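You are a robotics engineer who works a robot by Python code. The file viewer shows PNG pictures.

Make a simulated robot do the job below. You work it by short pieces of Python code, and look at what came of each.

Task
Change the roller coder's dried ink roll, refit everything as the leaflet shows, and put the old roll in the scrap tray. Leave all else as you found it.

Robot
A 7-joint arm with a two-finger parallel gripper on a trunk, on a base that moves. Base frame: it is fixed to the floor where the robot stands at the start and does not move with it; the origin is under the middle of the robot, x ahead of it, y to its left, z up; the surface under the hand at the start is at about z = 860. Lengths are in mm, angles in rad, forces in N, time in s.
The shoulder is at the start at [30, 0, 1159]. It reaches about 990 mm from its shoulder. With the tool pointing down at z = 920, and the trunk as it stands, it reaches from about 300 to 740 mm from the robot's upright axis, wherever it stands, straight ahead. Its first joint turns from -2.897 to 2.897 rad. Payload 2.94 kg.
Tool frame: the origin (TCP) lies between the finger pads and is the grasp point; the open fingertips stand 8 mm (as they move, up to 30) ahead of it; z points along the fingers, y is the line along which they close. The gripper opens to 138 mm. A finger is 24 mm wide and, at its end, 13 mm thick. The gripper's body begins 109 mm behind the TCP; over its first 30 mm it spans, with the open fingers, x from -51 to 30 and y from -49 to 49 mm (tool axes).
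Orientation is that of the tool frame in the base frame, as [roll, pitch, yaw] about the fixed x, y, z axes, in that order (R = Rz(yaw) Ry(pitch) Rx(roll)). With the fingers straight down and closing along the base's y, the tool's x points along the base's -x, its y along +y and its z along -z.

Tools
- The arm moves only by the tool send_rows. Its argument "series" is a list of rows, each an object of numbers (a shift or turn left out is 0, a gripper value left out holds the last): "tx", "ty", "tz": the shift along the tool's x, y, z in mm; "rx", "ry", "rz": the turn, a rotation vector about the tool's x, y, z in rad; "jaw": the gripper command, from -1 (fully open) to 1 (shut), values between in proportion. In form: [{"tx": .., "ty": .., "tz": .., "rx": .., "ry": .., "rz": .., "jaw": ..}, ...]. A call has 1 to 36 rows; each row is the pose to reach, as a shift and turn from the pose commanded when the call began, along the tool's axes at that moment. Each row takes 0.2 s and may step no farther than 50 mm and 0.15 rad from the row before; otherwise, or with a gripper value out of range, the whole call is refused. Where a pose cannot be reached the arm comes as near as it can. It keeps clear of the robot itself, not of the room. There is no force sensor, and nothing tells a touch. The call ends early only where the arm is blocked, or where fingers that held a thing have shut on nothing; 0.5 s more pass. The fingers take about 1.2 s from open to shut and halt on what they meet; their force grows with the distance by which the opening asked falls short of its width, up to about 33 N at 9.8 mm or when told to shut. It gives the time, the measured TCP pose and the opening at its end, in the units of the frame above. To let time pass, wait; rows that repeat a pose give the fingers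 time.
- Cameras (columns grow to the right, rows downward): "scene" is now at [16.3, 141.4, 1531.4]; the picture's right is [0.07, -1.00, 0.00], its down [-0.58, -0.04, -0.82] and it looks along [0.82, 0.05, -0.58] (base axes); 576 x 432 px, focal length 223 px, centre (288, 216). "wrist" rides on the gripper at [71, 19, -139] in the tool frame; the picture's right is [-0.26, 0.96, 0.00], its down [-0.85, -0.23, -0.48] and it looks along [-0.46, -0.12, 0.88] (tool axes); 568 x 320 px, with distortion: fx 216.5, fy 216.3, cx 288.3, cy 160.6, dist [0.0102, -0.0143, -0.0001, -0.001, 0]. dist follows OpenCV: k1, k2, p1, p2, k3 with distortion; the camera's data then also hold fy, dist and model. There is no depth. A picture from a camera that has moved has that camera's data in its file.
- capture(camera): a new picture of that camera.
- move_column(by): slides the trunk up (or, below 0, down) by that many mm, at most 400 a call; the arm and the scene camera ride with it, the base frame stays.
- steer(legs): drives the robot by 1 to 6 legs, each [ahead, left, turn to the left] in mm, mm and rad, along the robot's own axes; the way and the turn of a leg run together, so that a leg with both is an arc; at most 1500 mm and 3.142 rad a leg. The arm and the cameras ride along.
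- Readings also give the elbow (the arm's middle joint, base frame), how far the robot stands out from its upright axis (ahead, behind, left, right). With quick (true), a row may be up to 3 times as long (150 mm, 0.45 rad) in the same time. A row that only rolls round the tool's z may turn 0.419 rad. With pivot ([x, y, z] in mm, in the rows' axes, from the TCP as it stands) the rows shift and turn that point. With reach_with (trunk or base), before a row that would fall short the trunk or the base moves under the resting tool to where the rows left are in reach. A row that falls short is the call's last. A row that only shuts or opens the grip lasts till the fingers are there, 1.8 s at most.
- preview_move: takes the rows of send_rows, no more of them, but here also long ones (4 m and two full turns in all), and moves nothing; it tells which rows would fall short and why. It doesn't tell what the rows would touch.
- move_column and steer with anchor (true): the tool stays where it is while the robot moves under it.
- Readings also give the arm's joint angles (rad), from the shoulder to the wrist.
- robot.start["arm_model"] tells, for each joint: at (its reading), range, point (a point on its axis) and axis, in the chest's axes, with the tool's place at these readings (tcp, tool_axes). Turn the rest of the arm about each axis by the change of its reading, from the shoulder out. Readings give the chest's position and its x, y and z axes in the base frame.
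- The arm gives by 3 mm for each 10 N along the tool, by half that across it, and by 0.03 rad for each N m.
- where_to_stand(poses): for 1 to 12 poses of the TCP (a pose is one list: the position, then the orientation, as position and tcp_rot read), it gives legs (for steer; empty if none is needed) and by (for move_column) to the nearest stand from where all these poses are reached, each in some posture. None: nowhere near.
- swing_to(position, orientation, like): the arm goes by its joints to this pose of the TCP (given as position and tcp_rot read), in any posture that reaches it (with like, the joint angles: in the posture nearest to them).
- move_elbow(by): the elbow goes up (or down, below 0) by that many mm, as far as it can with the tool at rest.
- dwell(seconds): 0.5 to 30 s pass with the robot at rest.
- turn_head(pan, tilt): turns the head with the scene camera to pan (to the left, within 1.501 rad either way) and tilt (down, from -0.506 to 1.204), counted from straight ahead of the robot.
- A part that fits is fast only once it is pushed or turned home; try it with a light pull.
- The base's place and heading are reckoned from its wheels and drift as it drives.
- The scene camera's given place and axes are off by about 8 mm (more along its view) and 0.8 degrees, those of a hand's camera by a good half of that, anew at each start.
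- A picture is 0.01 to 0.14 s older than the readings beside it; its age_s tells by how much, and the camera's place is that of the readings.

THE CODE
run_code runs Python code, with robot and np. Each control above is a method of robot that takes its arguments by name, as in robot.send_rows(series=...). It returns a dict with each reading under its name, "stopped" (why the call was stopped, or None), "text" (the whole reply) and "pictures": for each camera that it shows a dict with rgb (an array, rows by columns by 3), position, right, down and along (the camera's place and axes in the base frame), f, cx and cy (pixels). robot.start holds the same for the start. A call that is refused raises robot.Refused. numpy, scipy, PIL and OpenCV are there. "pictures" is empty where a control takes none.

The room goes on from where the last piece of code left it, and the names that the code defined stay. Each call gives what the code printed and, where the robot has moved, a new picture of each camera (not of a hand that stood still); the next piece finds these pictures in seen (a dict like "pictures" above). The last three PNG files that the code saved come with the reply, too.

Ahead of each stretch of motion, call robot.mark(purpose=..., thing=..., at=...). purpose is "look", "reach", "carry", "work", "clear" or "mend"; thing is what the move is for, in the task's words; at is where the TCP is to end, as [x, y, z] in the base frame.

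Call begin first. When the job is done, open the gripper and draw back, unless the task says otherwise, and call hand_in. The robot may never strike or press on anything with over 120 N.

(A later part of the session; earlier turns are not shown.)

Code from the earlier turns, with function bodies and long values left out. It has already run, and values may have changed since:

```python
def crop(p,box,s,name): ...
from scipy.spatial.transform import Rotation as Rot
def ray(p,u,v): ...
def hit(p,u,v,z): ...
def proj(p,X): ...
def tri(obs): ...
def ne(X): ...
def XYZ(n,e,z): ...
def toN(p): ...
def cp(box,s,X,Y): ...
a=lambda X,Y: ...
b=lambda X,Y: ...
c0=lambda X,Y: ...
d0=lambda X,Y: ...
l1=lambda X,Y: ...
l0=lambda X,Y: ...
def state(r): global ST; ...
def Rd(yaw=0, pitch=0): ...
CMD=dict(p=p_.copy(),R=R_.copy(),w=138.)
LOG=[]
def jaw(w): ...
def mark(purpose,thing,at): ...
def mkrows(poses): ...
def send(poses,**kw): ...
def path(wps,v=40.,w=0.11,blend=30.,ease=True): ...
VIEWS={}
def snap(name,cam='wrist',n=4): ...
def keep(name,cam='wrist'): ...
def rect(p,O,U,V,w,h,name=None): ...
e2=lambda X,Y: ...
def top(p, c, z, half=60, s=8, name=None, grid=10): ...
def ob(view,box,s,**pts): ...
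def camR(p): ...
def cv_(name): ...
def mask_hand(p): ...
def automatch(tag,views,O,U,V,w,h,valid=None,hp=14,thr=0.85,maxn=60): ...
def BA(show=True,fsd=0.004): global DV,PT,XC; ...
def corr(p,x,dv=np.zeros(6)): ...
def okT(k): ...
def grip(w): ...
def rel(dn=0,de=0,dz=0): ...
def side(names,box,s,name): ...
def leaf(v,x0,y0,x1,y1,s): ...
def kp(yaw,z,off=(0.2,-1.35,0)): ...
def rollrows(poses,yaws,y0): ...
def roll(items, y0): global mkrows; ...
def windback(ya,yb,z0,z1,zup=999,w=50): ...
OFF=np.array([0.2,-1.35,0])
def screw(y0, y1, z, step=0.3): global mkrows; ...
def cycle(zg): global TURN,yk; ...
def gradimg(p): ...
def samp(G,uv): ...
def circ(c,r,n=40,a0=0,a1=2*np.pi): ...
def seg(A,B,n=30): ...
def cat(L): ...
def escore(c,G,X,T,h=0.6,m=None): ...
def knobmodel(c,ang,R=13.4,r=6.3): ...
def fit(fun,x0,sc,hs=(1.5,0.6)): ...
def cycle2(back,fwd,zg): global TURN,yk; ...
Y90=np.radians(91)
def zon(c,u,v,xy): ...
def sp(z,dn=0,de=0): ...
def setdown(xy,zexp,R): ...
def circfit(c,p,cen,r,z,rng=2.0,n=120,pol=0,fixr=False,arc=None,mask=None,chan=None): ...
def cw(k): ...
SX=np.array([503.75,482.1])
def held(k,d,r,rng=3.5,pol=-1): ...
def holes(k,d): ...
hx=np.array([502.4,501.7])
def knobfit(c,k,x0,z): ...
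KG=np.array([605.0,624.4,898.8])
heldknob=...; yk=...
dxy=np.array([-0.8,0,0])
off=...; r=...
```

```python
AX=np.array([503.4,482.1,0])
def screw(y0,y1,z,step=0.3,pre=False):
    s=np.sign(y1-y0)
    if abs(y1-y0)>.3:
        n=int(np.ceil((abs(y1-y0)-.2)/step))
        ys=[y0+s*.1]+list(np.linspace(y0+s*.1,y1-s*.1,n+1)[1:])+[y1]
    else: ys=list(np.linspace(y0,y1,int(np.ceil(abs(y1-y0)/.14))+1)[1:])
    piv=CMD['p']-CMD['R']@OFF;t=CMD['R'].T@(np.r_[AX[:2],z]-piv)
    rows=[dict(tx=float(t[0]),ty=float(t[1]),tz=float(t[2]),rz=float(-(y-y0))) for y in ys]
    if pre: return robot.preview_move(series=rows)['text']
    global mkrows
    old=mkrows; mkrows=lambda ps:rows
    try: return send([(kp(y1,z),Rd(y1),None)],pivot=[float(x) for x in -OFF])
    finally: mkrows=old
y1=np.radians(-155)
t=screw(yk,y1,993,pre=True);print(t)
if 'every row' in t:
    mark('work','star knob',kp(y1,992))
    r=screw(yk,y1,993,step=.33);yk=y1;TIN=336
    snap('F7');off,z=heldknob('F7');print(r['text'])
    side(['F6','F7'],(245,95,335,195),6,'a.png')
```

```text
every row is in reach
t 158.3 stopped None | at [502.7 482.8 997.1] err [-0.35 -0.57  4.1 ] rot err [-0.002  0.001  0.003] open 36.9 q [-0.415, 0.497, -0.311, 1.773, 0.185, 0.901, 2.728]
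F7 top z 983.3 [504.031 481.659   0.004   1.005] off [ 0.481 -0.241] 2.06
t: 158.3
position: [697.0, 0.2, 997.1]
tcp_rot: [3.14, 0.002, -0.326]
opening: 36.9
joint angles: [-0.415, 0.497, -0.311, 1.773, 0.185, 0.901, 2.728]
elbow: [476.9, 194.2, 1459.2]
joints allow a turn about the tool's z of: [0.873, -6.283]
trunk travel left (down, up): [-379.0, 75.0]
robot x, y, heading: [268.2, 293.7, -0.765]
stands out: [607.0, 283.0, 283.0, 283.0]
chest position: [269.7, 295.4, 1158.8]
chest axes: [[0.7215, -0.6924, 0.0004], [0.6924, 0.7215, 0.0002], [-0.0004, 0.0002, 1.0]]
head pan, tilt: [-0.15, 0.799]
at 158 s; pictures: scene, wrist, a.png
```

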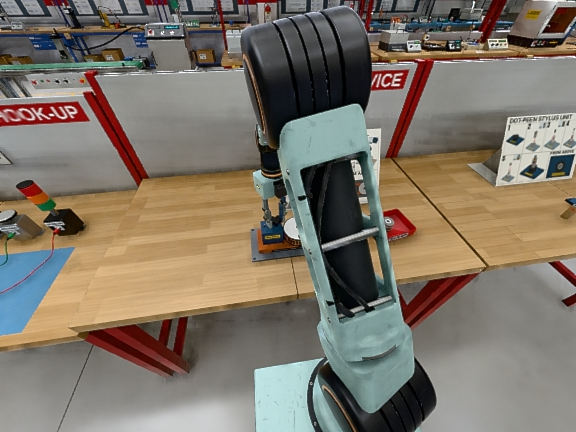

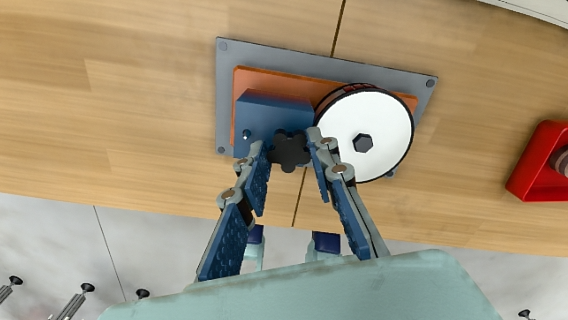

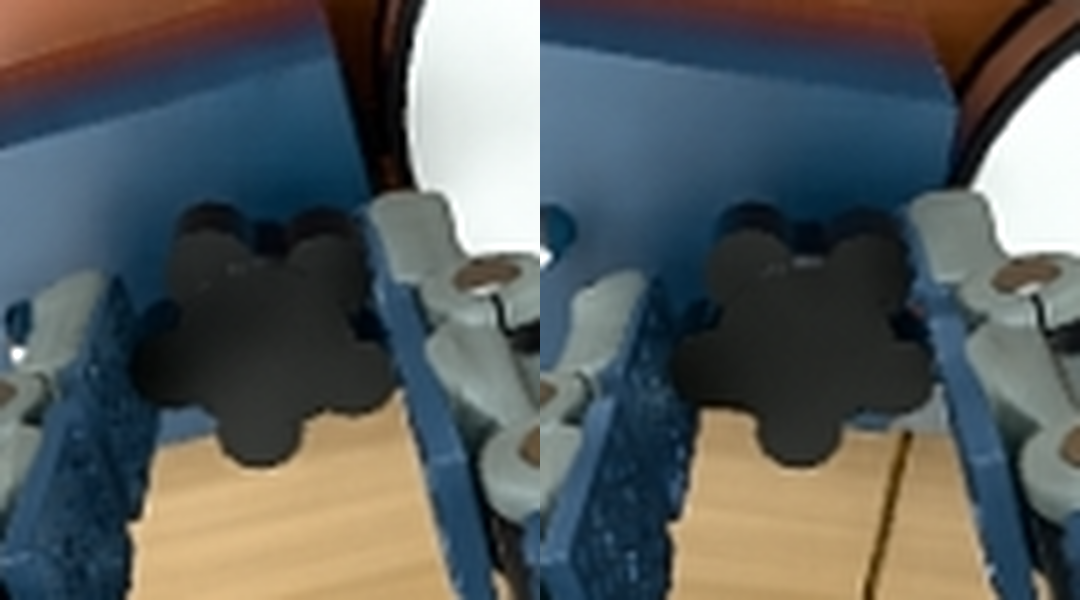

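```python
r=send([(kp(yk,z),Rd(yk),None) for z in(997,1000.5)])
caught=LOG[-1]['p'][2]<998.8;print('caught',caught)
def kz(k):
    # knob top height: where its centre's ray meets the spindle axis
    c=cw(k);z0=VIEWS[k]['tp'][2]-13.5;x,s=knobfit(c,k,SX,z0);o=c['position'];d=np.r_[x[:2],z0]-o
    t=(np.array([503.6,482.0])-o[:2])@d[:2]/(d[:2]@d[:2]);print(k,'knob top z',(o[2]+t*d[2]).round(2),'angle in hand',np.degrees(x[2]).round(1));return o[2]+t*d[2]
if caught:
    for zg in(995,994):
        y0=yk+2*np.pi
        r=windback(yk,y0,LOG[-1]['p'][2]-.8,zg);yk=y0
        if r['stopped']: break
        snap(f'I{TIN}');kz(f'I{TIN}')
        r=grip(22)
        y1=yk-2*np.pi
        r=screw(yk,y1,zg-1.2,step=.39);yk=y1;TIN+=360
        snap(f'J{TIN}');kz(f'J{TIN}')
        if r['stopped'] or r['opening']>37.8: break
```

```text
t 158.8 stopped None | at [502.7 482.8 997.1] err [-0.35 -0.57 -3.4 ] rot err [-0.002  0.003  0.003] open 36.9 q [-0.415, 0.494, -0.311, 1.775, 0.185, 0.902, 2.728]
caught True
t 163.5 stopped None | at [502.  484.4 996.2] err [-1.02  1.    1.2 ] rot err [-0.001  0.002  0.005] open 50.6 q [0.578, 0.745, 1.058, 1.773, -0.735, 1.079, -2.838]
I336 knob top z 978.82 angle in hand -0.6
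t 164.2 stopped None | at [503.9 482.7 996.6] err [ 0.85 -0.66  1.6 ] rot err [-0.001  0.002  0.003] open 36.8 q [0.576, 0.745, 1.056, 1.77, -0.735, 1.079, -2.838]
t 168.2 stopped None | at [503.7 484.5 994.7] err [0.68 1.11 0.9 ] rot err [ 0.     0.001 -0.   ] open 36.8 q [-0.44, 0.504, -0.344, 1.773, 0.209, 0.901, 2.712]
J696 knob top z 981.51 angle in hand 0.3
t 172.7 stopped None | at [504.  483.3 995.3] err [ 1.01 -0.1   1.3 ] rot err [0.001 0.001 0.002] open 49.7 q [0.574, 0.745, 1.051, 1.773, -0.733, 1.072, -2.838]
I696 knob top z 979.19 angle in hand -0.6
t 173.4 stopped None | at [503.3 484.2 994.3] err [0.25 0.84 0.3 ] rot err [0.    0.    0.002] open 36.9 q [0.574, 0.745, 1.051, 1.773, -0.733, 1.072, -2.838]
t 177.4 stopped None | at [503.1 483.4 994.8] err [ 0.09 -0.01  2.  ] rot err [ 0.001 -0.001 -0.002] open 36.9 q [-0.44, 0.506, -0.344, 1.775, 0.213, 0.897, 2.71]
J1056 knob top z 980.41 angle in hand 0.2
at 177 s; pictures: scene, wrist
```

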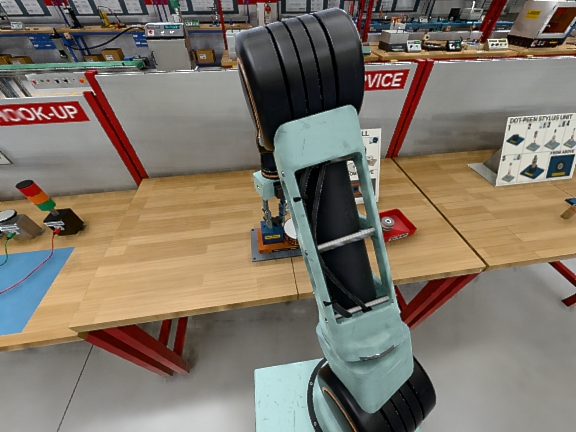

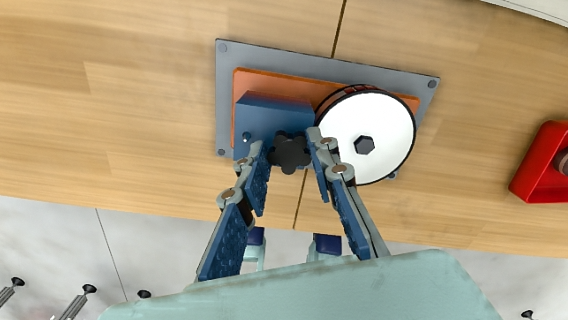

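```python
def yawerr(): return Rot.from_matrix(LOG[-1]['R']@CMD['R'].T).as_rotvec()[2]
def tighten(steps,zc):
    global yk,TIN
    w0=LOG[-1]['open']
    for d in steps:
        y1=yk-np.radians(d);r=screw(yk,y1,zc,step=.39 if d>60 else .2);yk=y1;TIN+=d
        if r['stopped'] or yawerr()>0.018 or abs(r['opening']-w0)>0.6: return True
    return False
y0=yk+2*np.pi
r=windback(yk,y0,LOG[-1]['p'][2]-.8,992.5);yk=y0
r=grip(22)
tight=tighten([200,40,40,40,40],991.3);print(tight,TIN)
snap(f'J{TIN}');kz(f'J{TIN}')
side(['J1056',f'J{TIN}'],(245,95,335,195),6,'a.png')
```

```text
t 182.0 stopped None | at [503.2 484.  994.3] err [0.17 0.63 1.8 ] rot err [ 0.002 -0.001  0.002] open 49.7 q [0.564, 0.731, 1.028, 1.777, -0.716, 1.058, -2.85]
t 182.7 stopped None | at [503.4 483.7 994.3] err [0.38 0.27 1.8 ] rot err [ 0.    -0.002  0.002] open 36.8 q [0.562, 0.731, 1.026, 1.777, -0.716, 1.058, -2.848]
t 185.3 stopped None | at [502.3 480.7 992. ] err [-0.98 -0.01  0.7 ] rot err [-0.002  0.001 -0.004] open 36.8 q [0.028, 0.496, 0.251, 1.777, -0.152, 0.888, 0.208]
t 186.6 stopped None | at [501.6 481.6 993.6] err [-0.81  0.48  2.3 ] rot err [-0.001  0.    -0.005] open 36.8 q [-0.098, 0.483, 0.091, 1.778, -0.054, 0.881, 0.829]
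t 188.0 stopped None | at [501.9 483.2 994.9] err [-0.15  1.27  3.6 ] rot err [-0.     0.001  0.   ] open 36.8 q [-0.223, 0.482, -0.068, 1.78, 0.04, 0.88, 1.445]
t 189.4 stopped None | at [502.7 484.3 991.2] err [ 0.43  1.4  -0.1 ] rot err [0.    0.001 0.001] open 36.8 q [-0.351, 0.492, -0.227, 1.778, 0.138, 0.885, 2.07]
t 190.7 stopped None | at [502.  482.9 993.6] err [-1.05 -0.55  2.3 ] rot err [ 0.001  0.    -0.   ] open 36.8 q [-0.475, 0.513, -0.389, 1.777, 0.241, 0.899, 2.688]
False 1416
J1416 knob top z 978.76 angle in hand -0.4
at 191 s; pictures: scene, wrist, a.png
```

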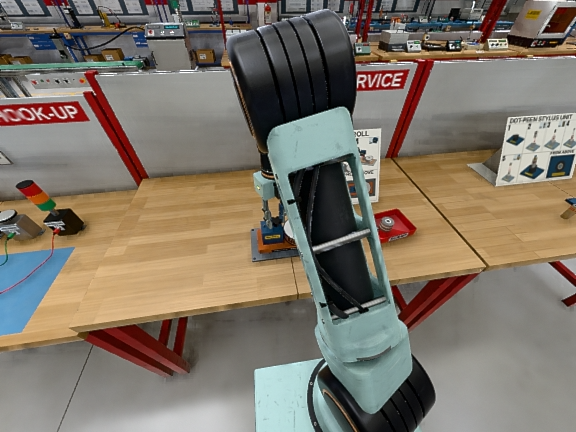

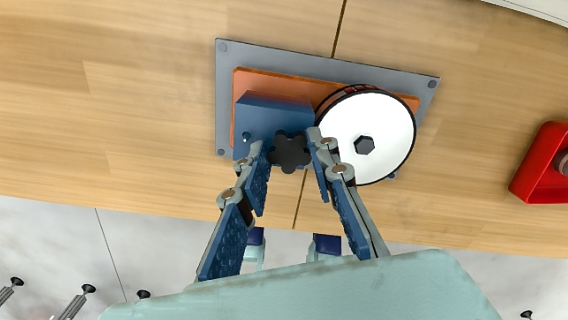

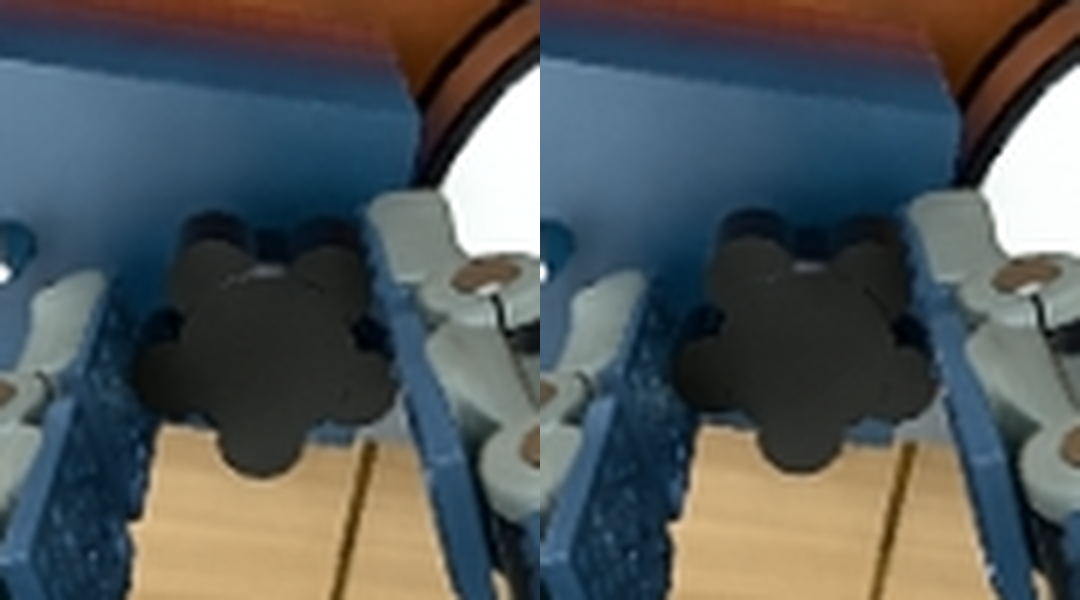

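```python
y0=yk+np.radians(216)
r=windback(yk,y0,992.3,991.5);yk=y0
r=grip(22);snap('L0')
tight=tighten([22]+[15]*10,990.8);print(tight,TIN)
snap('L1');kz('L1')
side(['L0','L1','W6'],(245,95,335,195),5.5,'a.png')
```

```text
t 194.0 stopped None | at [503.3 481.3 990.5] err [-1.14  0.   -1.  ] rot err [-0.003 -0.003 -0.   ] open 50.5 q [0.169, 0.524, 0.436, 1.775, -0.272, 0.902, -0.681]
t 194.8 stopped None | at [503.3 481.3 990.5] err [-1.14  0.   -1.  ] rot err [-0.003 -0.003 -0.   ] open 36.9 q [0.169, 0.524, 0.436, 1.775, -0.272, 0.902, -0.681]
t 195.8 stopped None | at [503.  481.1 990.4] err [-1.11  0.14 -0.4 ] rot err [-0.001 -0.001  0.003] open 36.9 q [0.101, 0.51, 0.347, 1.777, -0.215, 0.894, -0.342]
t 196.5 stopped None | at [503.7 482.3 992.4] err [-0.05  1.54  1.6 ] rot err [-0.002  0.     0.003] open 36.9 q [0.054, 0.501, 0.286, 1.777, -0.178, 0.888, -0.112]
t 197.2 stopped None | at [503.1 482.3 992.4] err [-0.34  1.53  1.6 ] rot err [-0.001  0.001  0.018] open 36.9 q [0.01, 0.494, 0.229, 1.778, -0.14, 0.885, 0.106]
True 1468
L1 knob top z 979.54 angle in hand 0.9
at 197 s; pictures: scene, wrist, a.png
```

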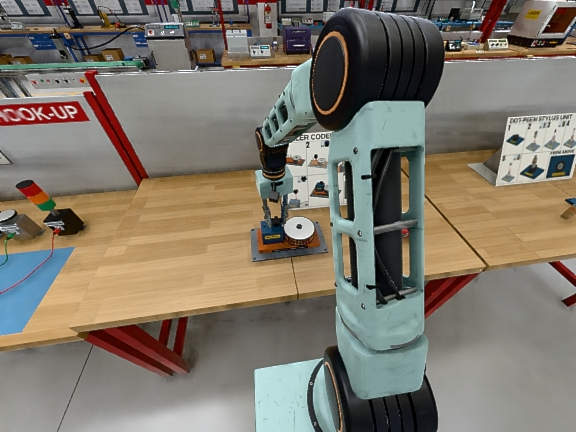

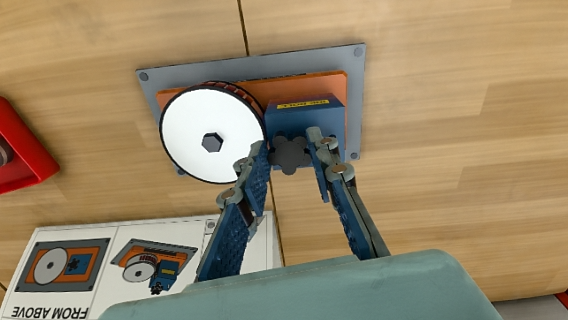

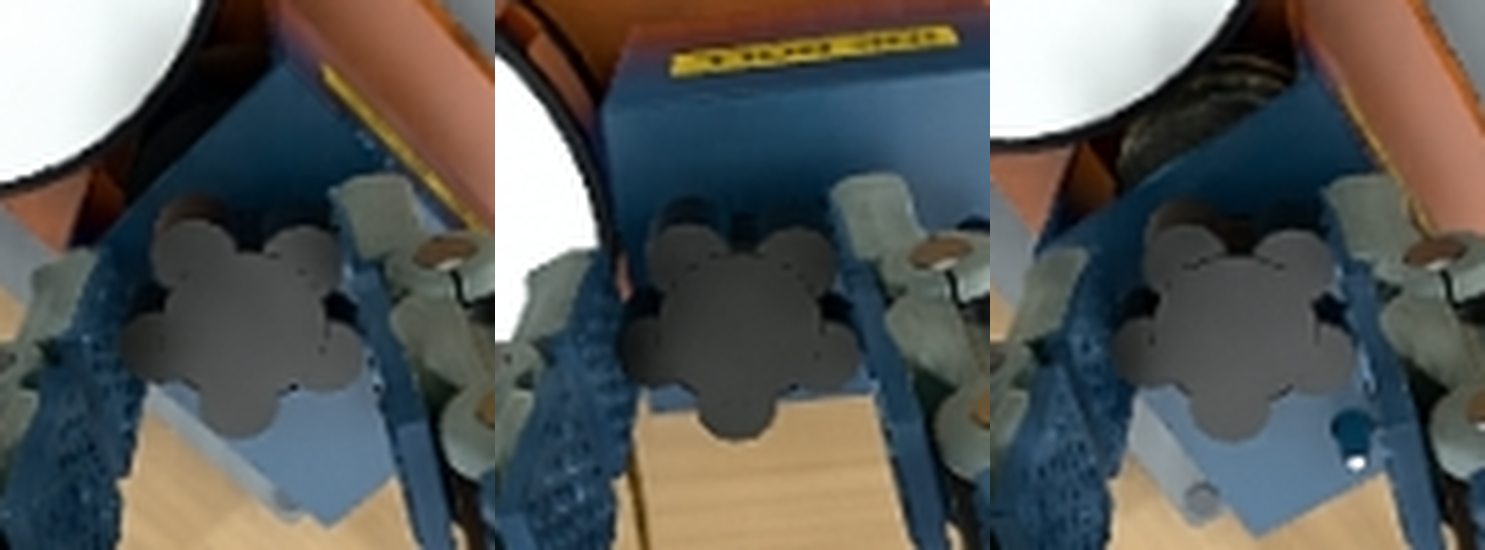

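```python
y1=yk-np.radians(4);r=screw(yk,y1,990.8);yk=y1;TIN+=4
snap('L2');kz('L2');print(np.degrees(yk),yawerr())
side(['L1','L2'],(235,85,355,195),6,'a.png')
```

```text
t 197.6 stopped None | at [503.1 481.3 993. ] err [-0.19  0.61  2.2 ] rot err [0.    0.003 0.022] open 36.9 q [0.0, 0.494, 0.215, 1.778, -0.131, 0.885, 0.164]
L2 knob top z 980.13 angle in hand 1.2
5.0 0.02213997757609973
at 198 s; pictures: scene, wrist, a.png
```

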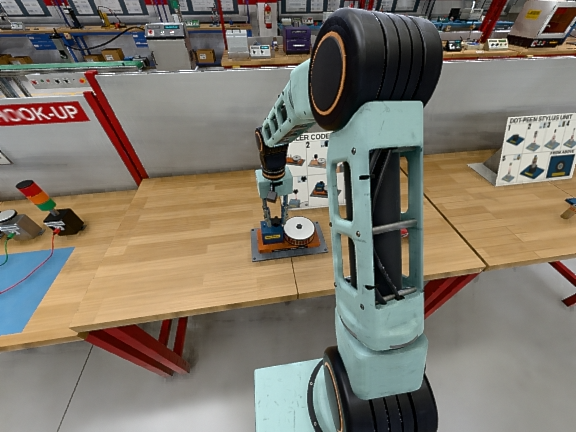

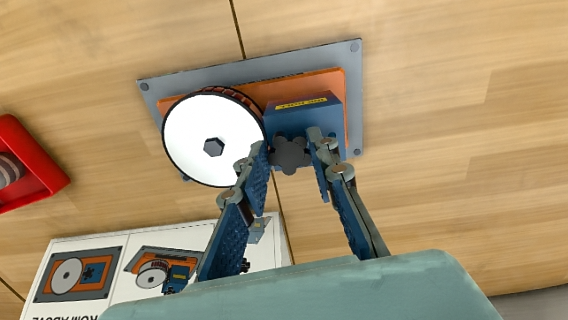

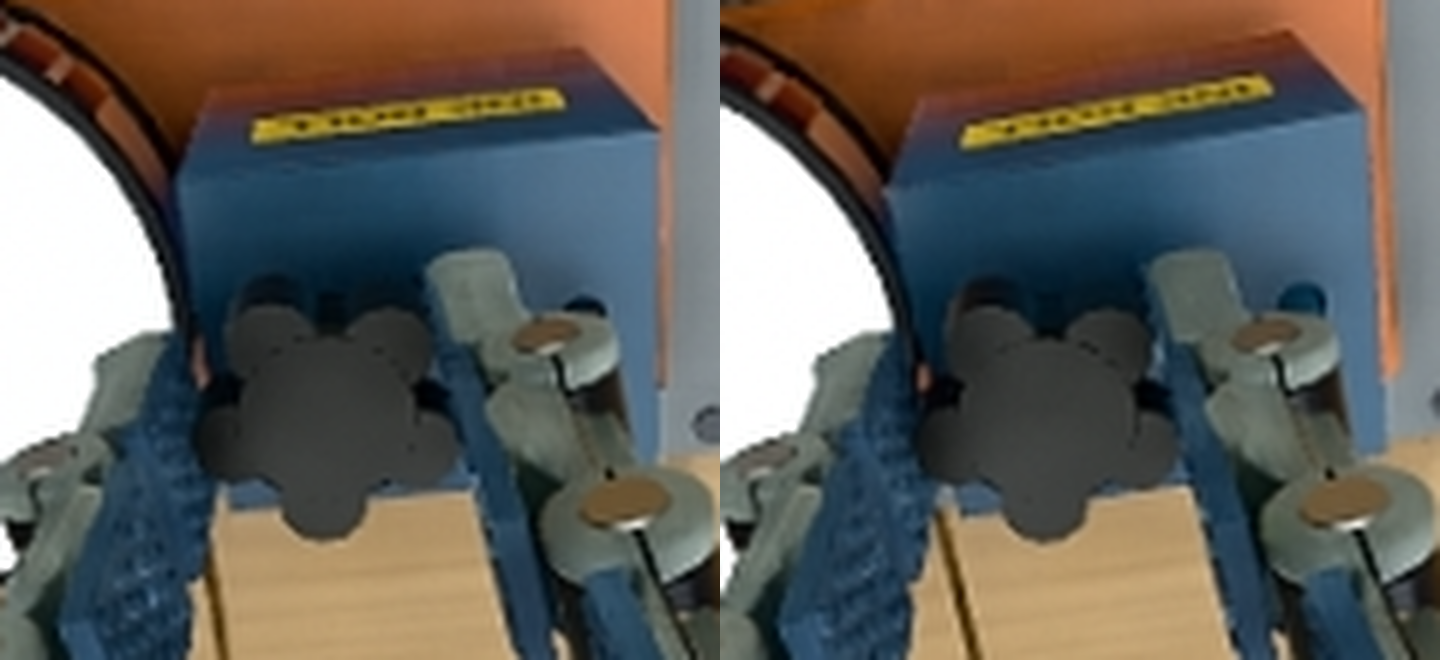

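```python
def kang(k):
    c=cv_(k);x,s=knobfit(c,k,SX,979.);R=VIEWS[k]['tR'];return np.degrees(np.arctan2(-R[0,1],R[1,1])+x[2])
a0=kang('L2');print(kang('W6'),kang('L1'),a0)
for i in range(4):
    y1=yk-np.radians(5);r=screw(yk,y1,990.8);yk=y1;TIN+=5
    snap(f'M{i}');a1=kang(f'M{i}');print('cmd',np.degrees(yk).round(1),'knob',a1.round(1),'lag',yawerr().round(3))
    if r['stopped'] or a0-a1<2.5 or yawerr()>0.036 or abs(r['opening']-36.9)>.6: break
    a0=a1
side(['L2',f'M{i}'],(235,85,355,195),6,'a.png')
```

```text
73.17675326851028 10.908660257706726 7.451225438776516
t 198.2 stopped None | at [503.2 481.6 993. ] err [0.   0.81 2.2 ] rot err [0.002 0.004 0.021] open 37.3 q [-0.016, 0.494, 0.194, 1.775, -0.117, 0.888, 0.243]
cmd 0.0 knob 4.6 lag 0.021
t 198.7 stopped None | at [504.8 481.7 991.8] err [1.68 0.9  1.  ] rot err [0.001 0.004 0.02 ] open 37.9 q [-0.033, 0.494, 0.175, 1.773, -0.106, 0.888, 0.321]
cmd -5.0 knob 4.3 lag 0.02
at 199 s; pictures: scene, wrist, a.png
```

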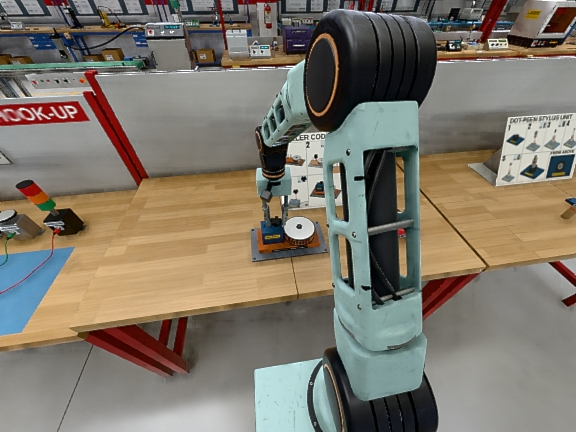

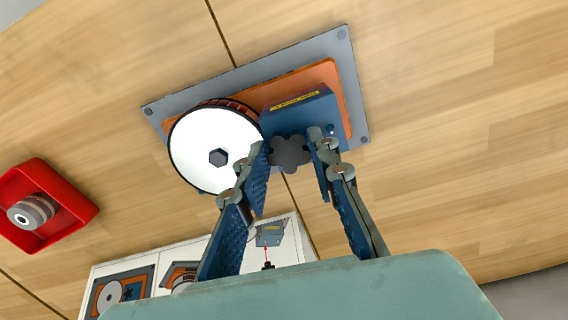

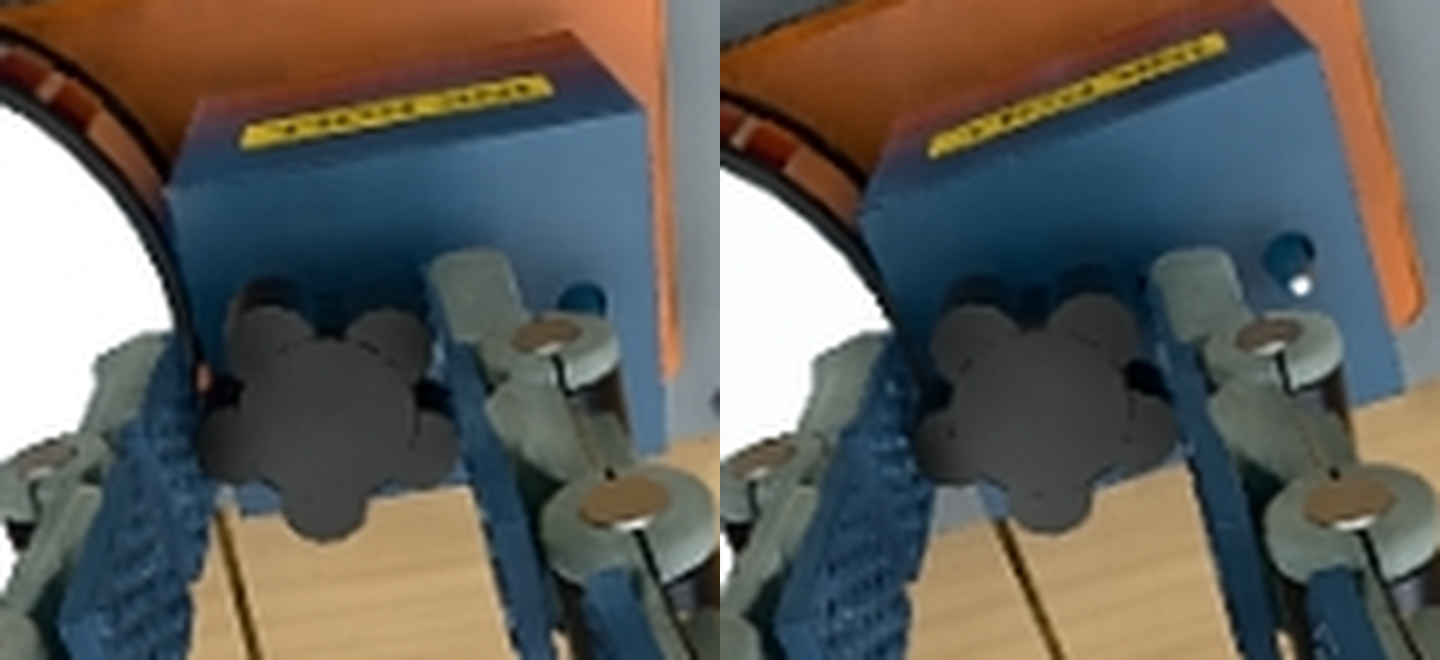

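```python
r=send([(kp(yk,z),Rd(yk),None) for z in(993.5,996.5)])
holds=LOG[-1]['p'][2]<994.5;print('holds',holds)
if holds:
    END=np.array([400.,400,1090])
    mark('clear','star knob',END)
    r=send([(kp(yk,992),Rd(yk),None),(kp(yk,992),Rd(yk),50)])
    snap('Z0');print(kang('Z0'));kz('Z0')
    r=send(path([(kp(yk,1012),Rd(yk),52),(kp(yk,1055),Rd(yk),85),(END,Rd(0),138)],v=32,blend=[5,28]))
    snap('Z1');S9=snap('S9','scene')
    crop(VIEWS['Z1'],(0,0,568,320),2.6,'a.png');crop(S9,(190,120,430,290),6,'b.png')
```

```text
t 199.2 stopped None | at [504.8 481.7 991.8] err [ 1.75  0.96 -4.7 ] rot err [0.001 0.007 0.015] open 37.9 q [-0.031, 0.492, 0.173, 1.773, -0.103, 0.892, 0.323]
holds True
t 200.2 stopped None | at [501.1 480.  993.3] err [-1.96 -0.8   1.3 ] rot err [-0.001 -0.002 -0.005] open 50.0 q [-0.035, 0.487, 0.168, 1.78, -0.103, 0.883, 0.342]
4.343168262784651
Z0 knob top z 979.42 angle in hand 9.3
t 202.4 stopped None | at [ 398.7  398.1 1090.9] err [-1.33 -1.89  0.9 ] rot err [ 0.002 -0.002 -0.002] open 138.2 q [0.134, 0.077, 0.14, 2.039, -0.012, 1.026, 0.012]
at 202 s; pictures: scene, wrist, a.png, b.png
```

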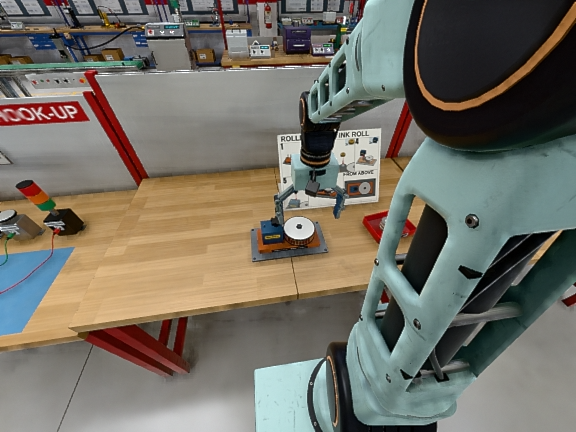

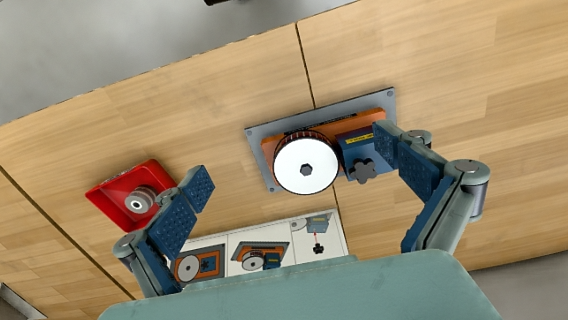

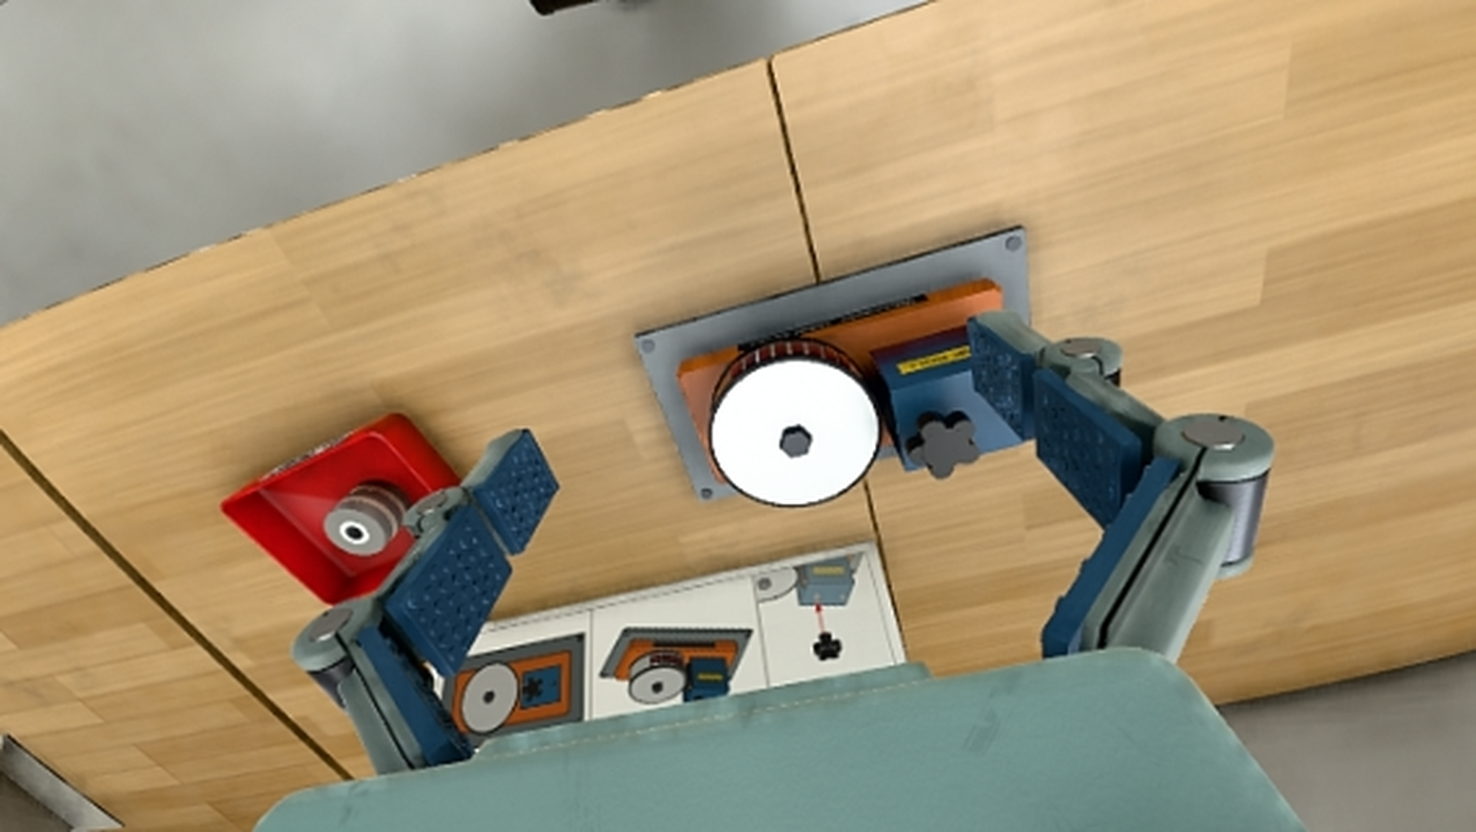

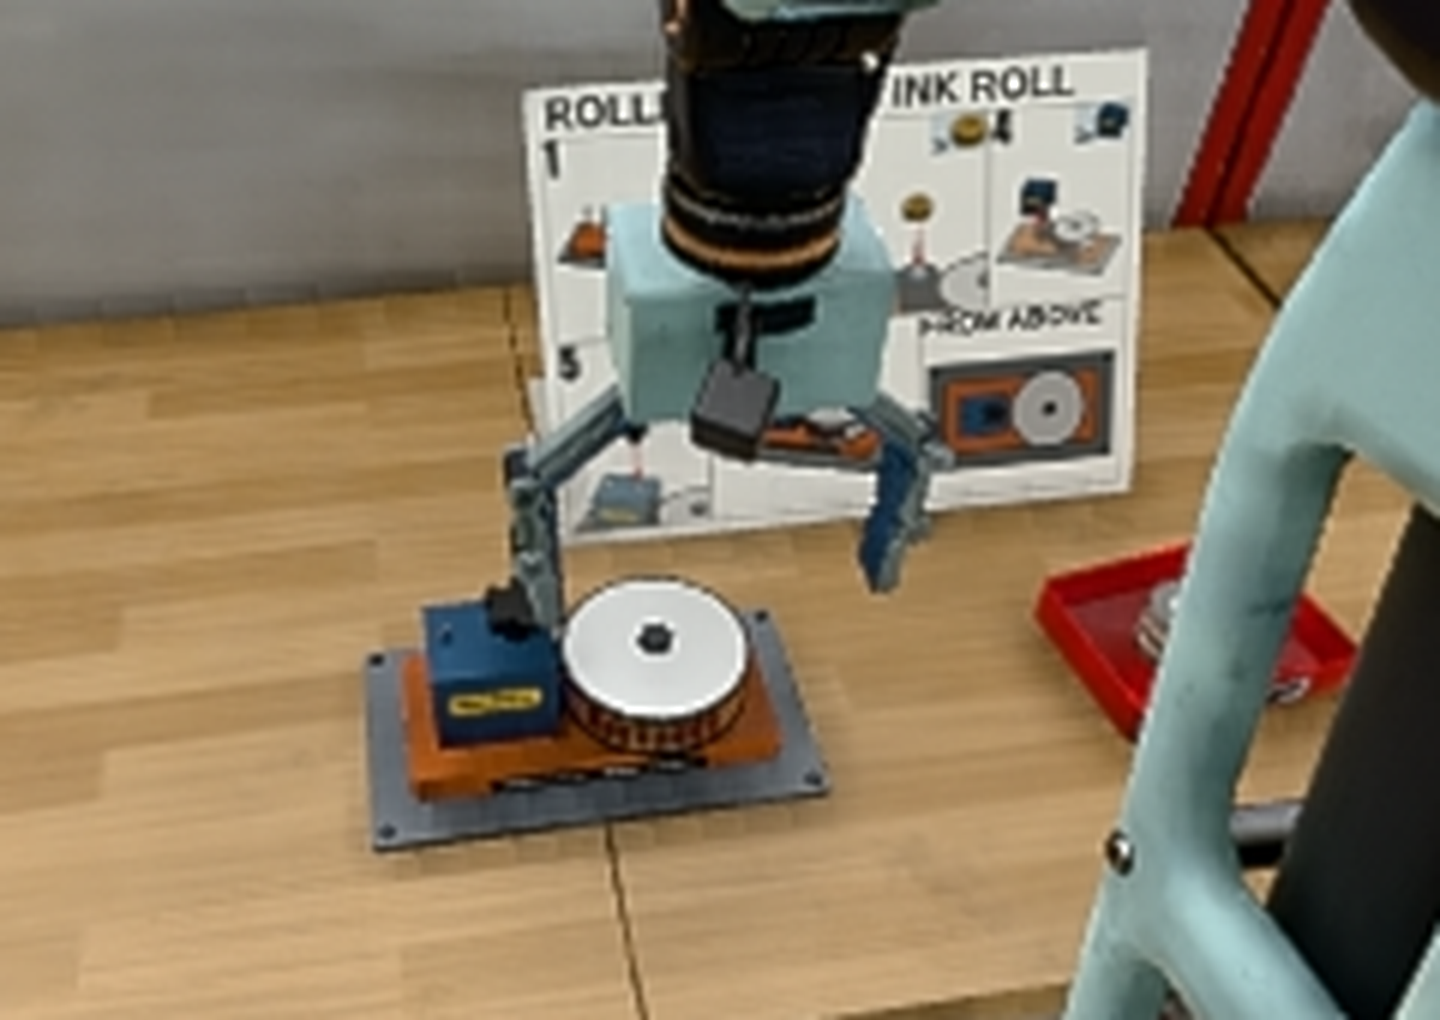

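Request:
hand_in()

```text
Handed in.
```

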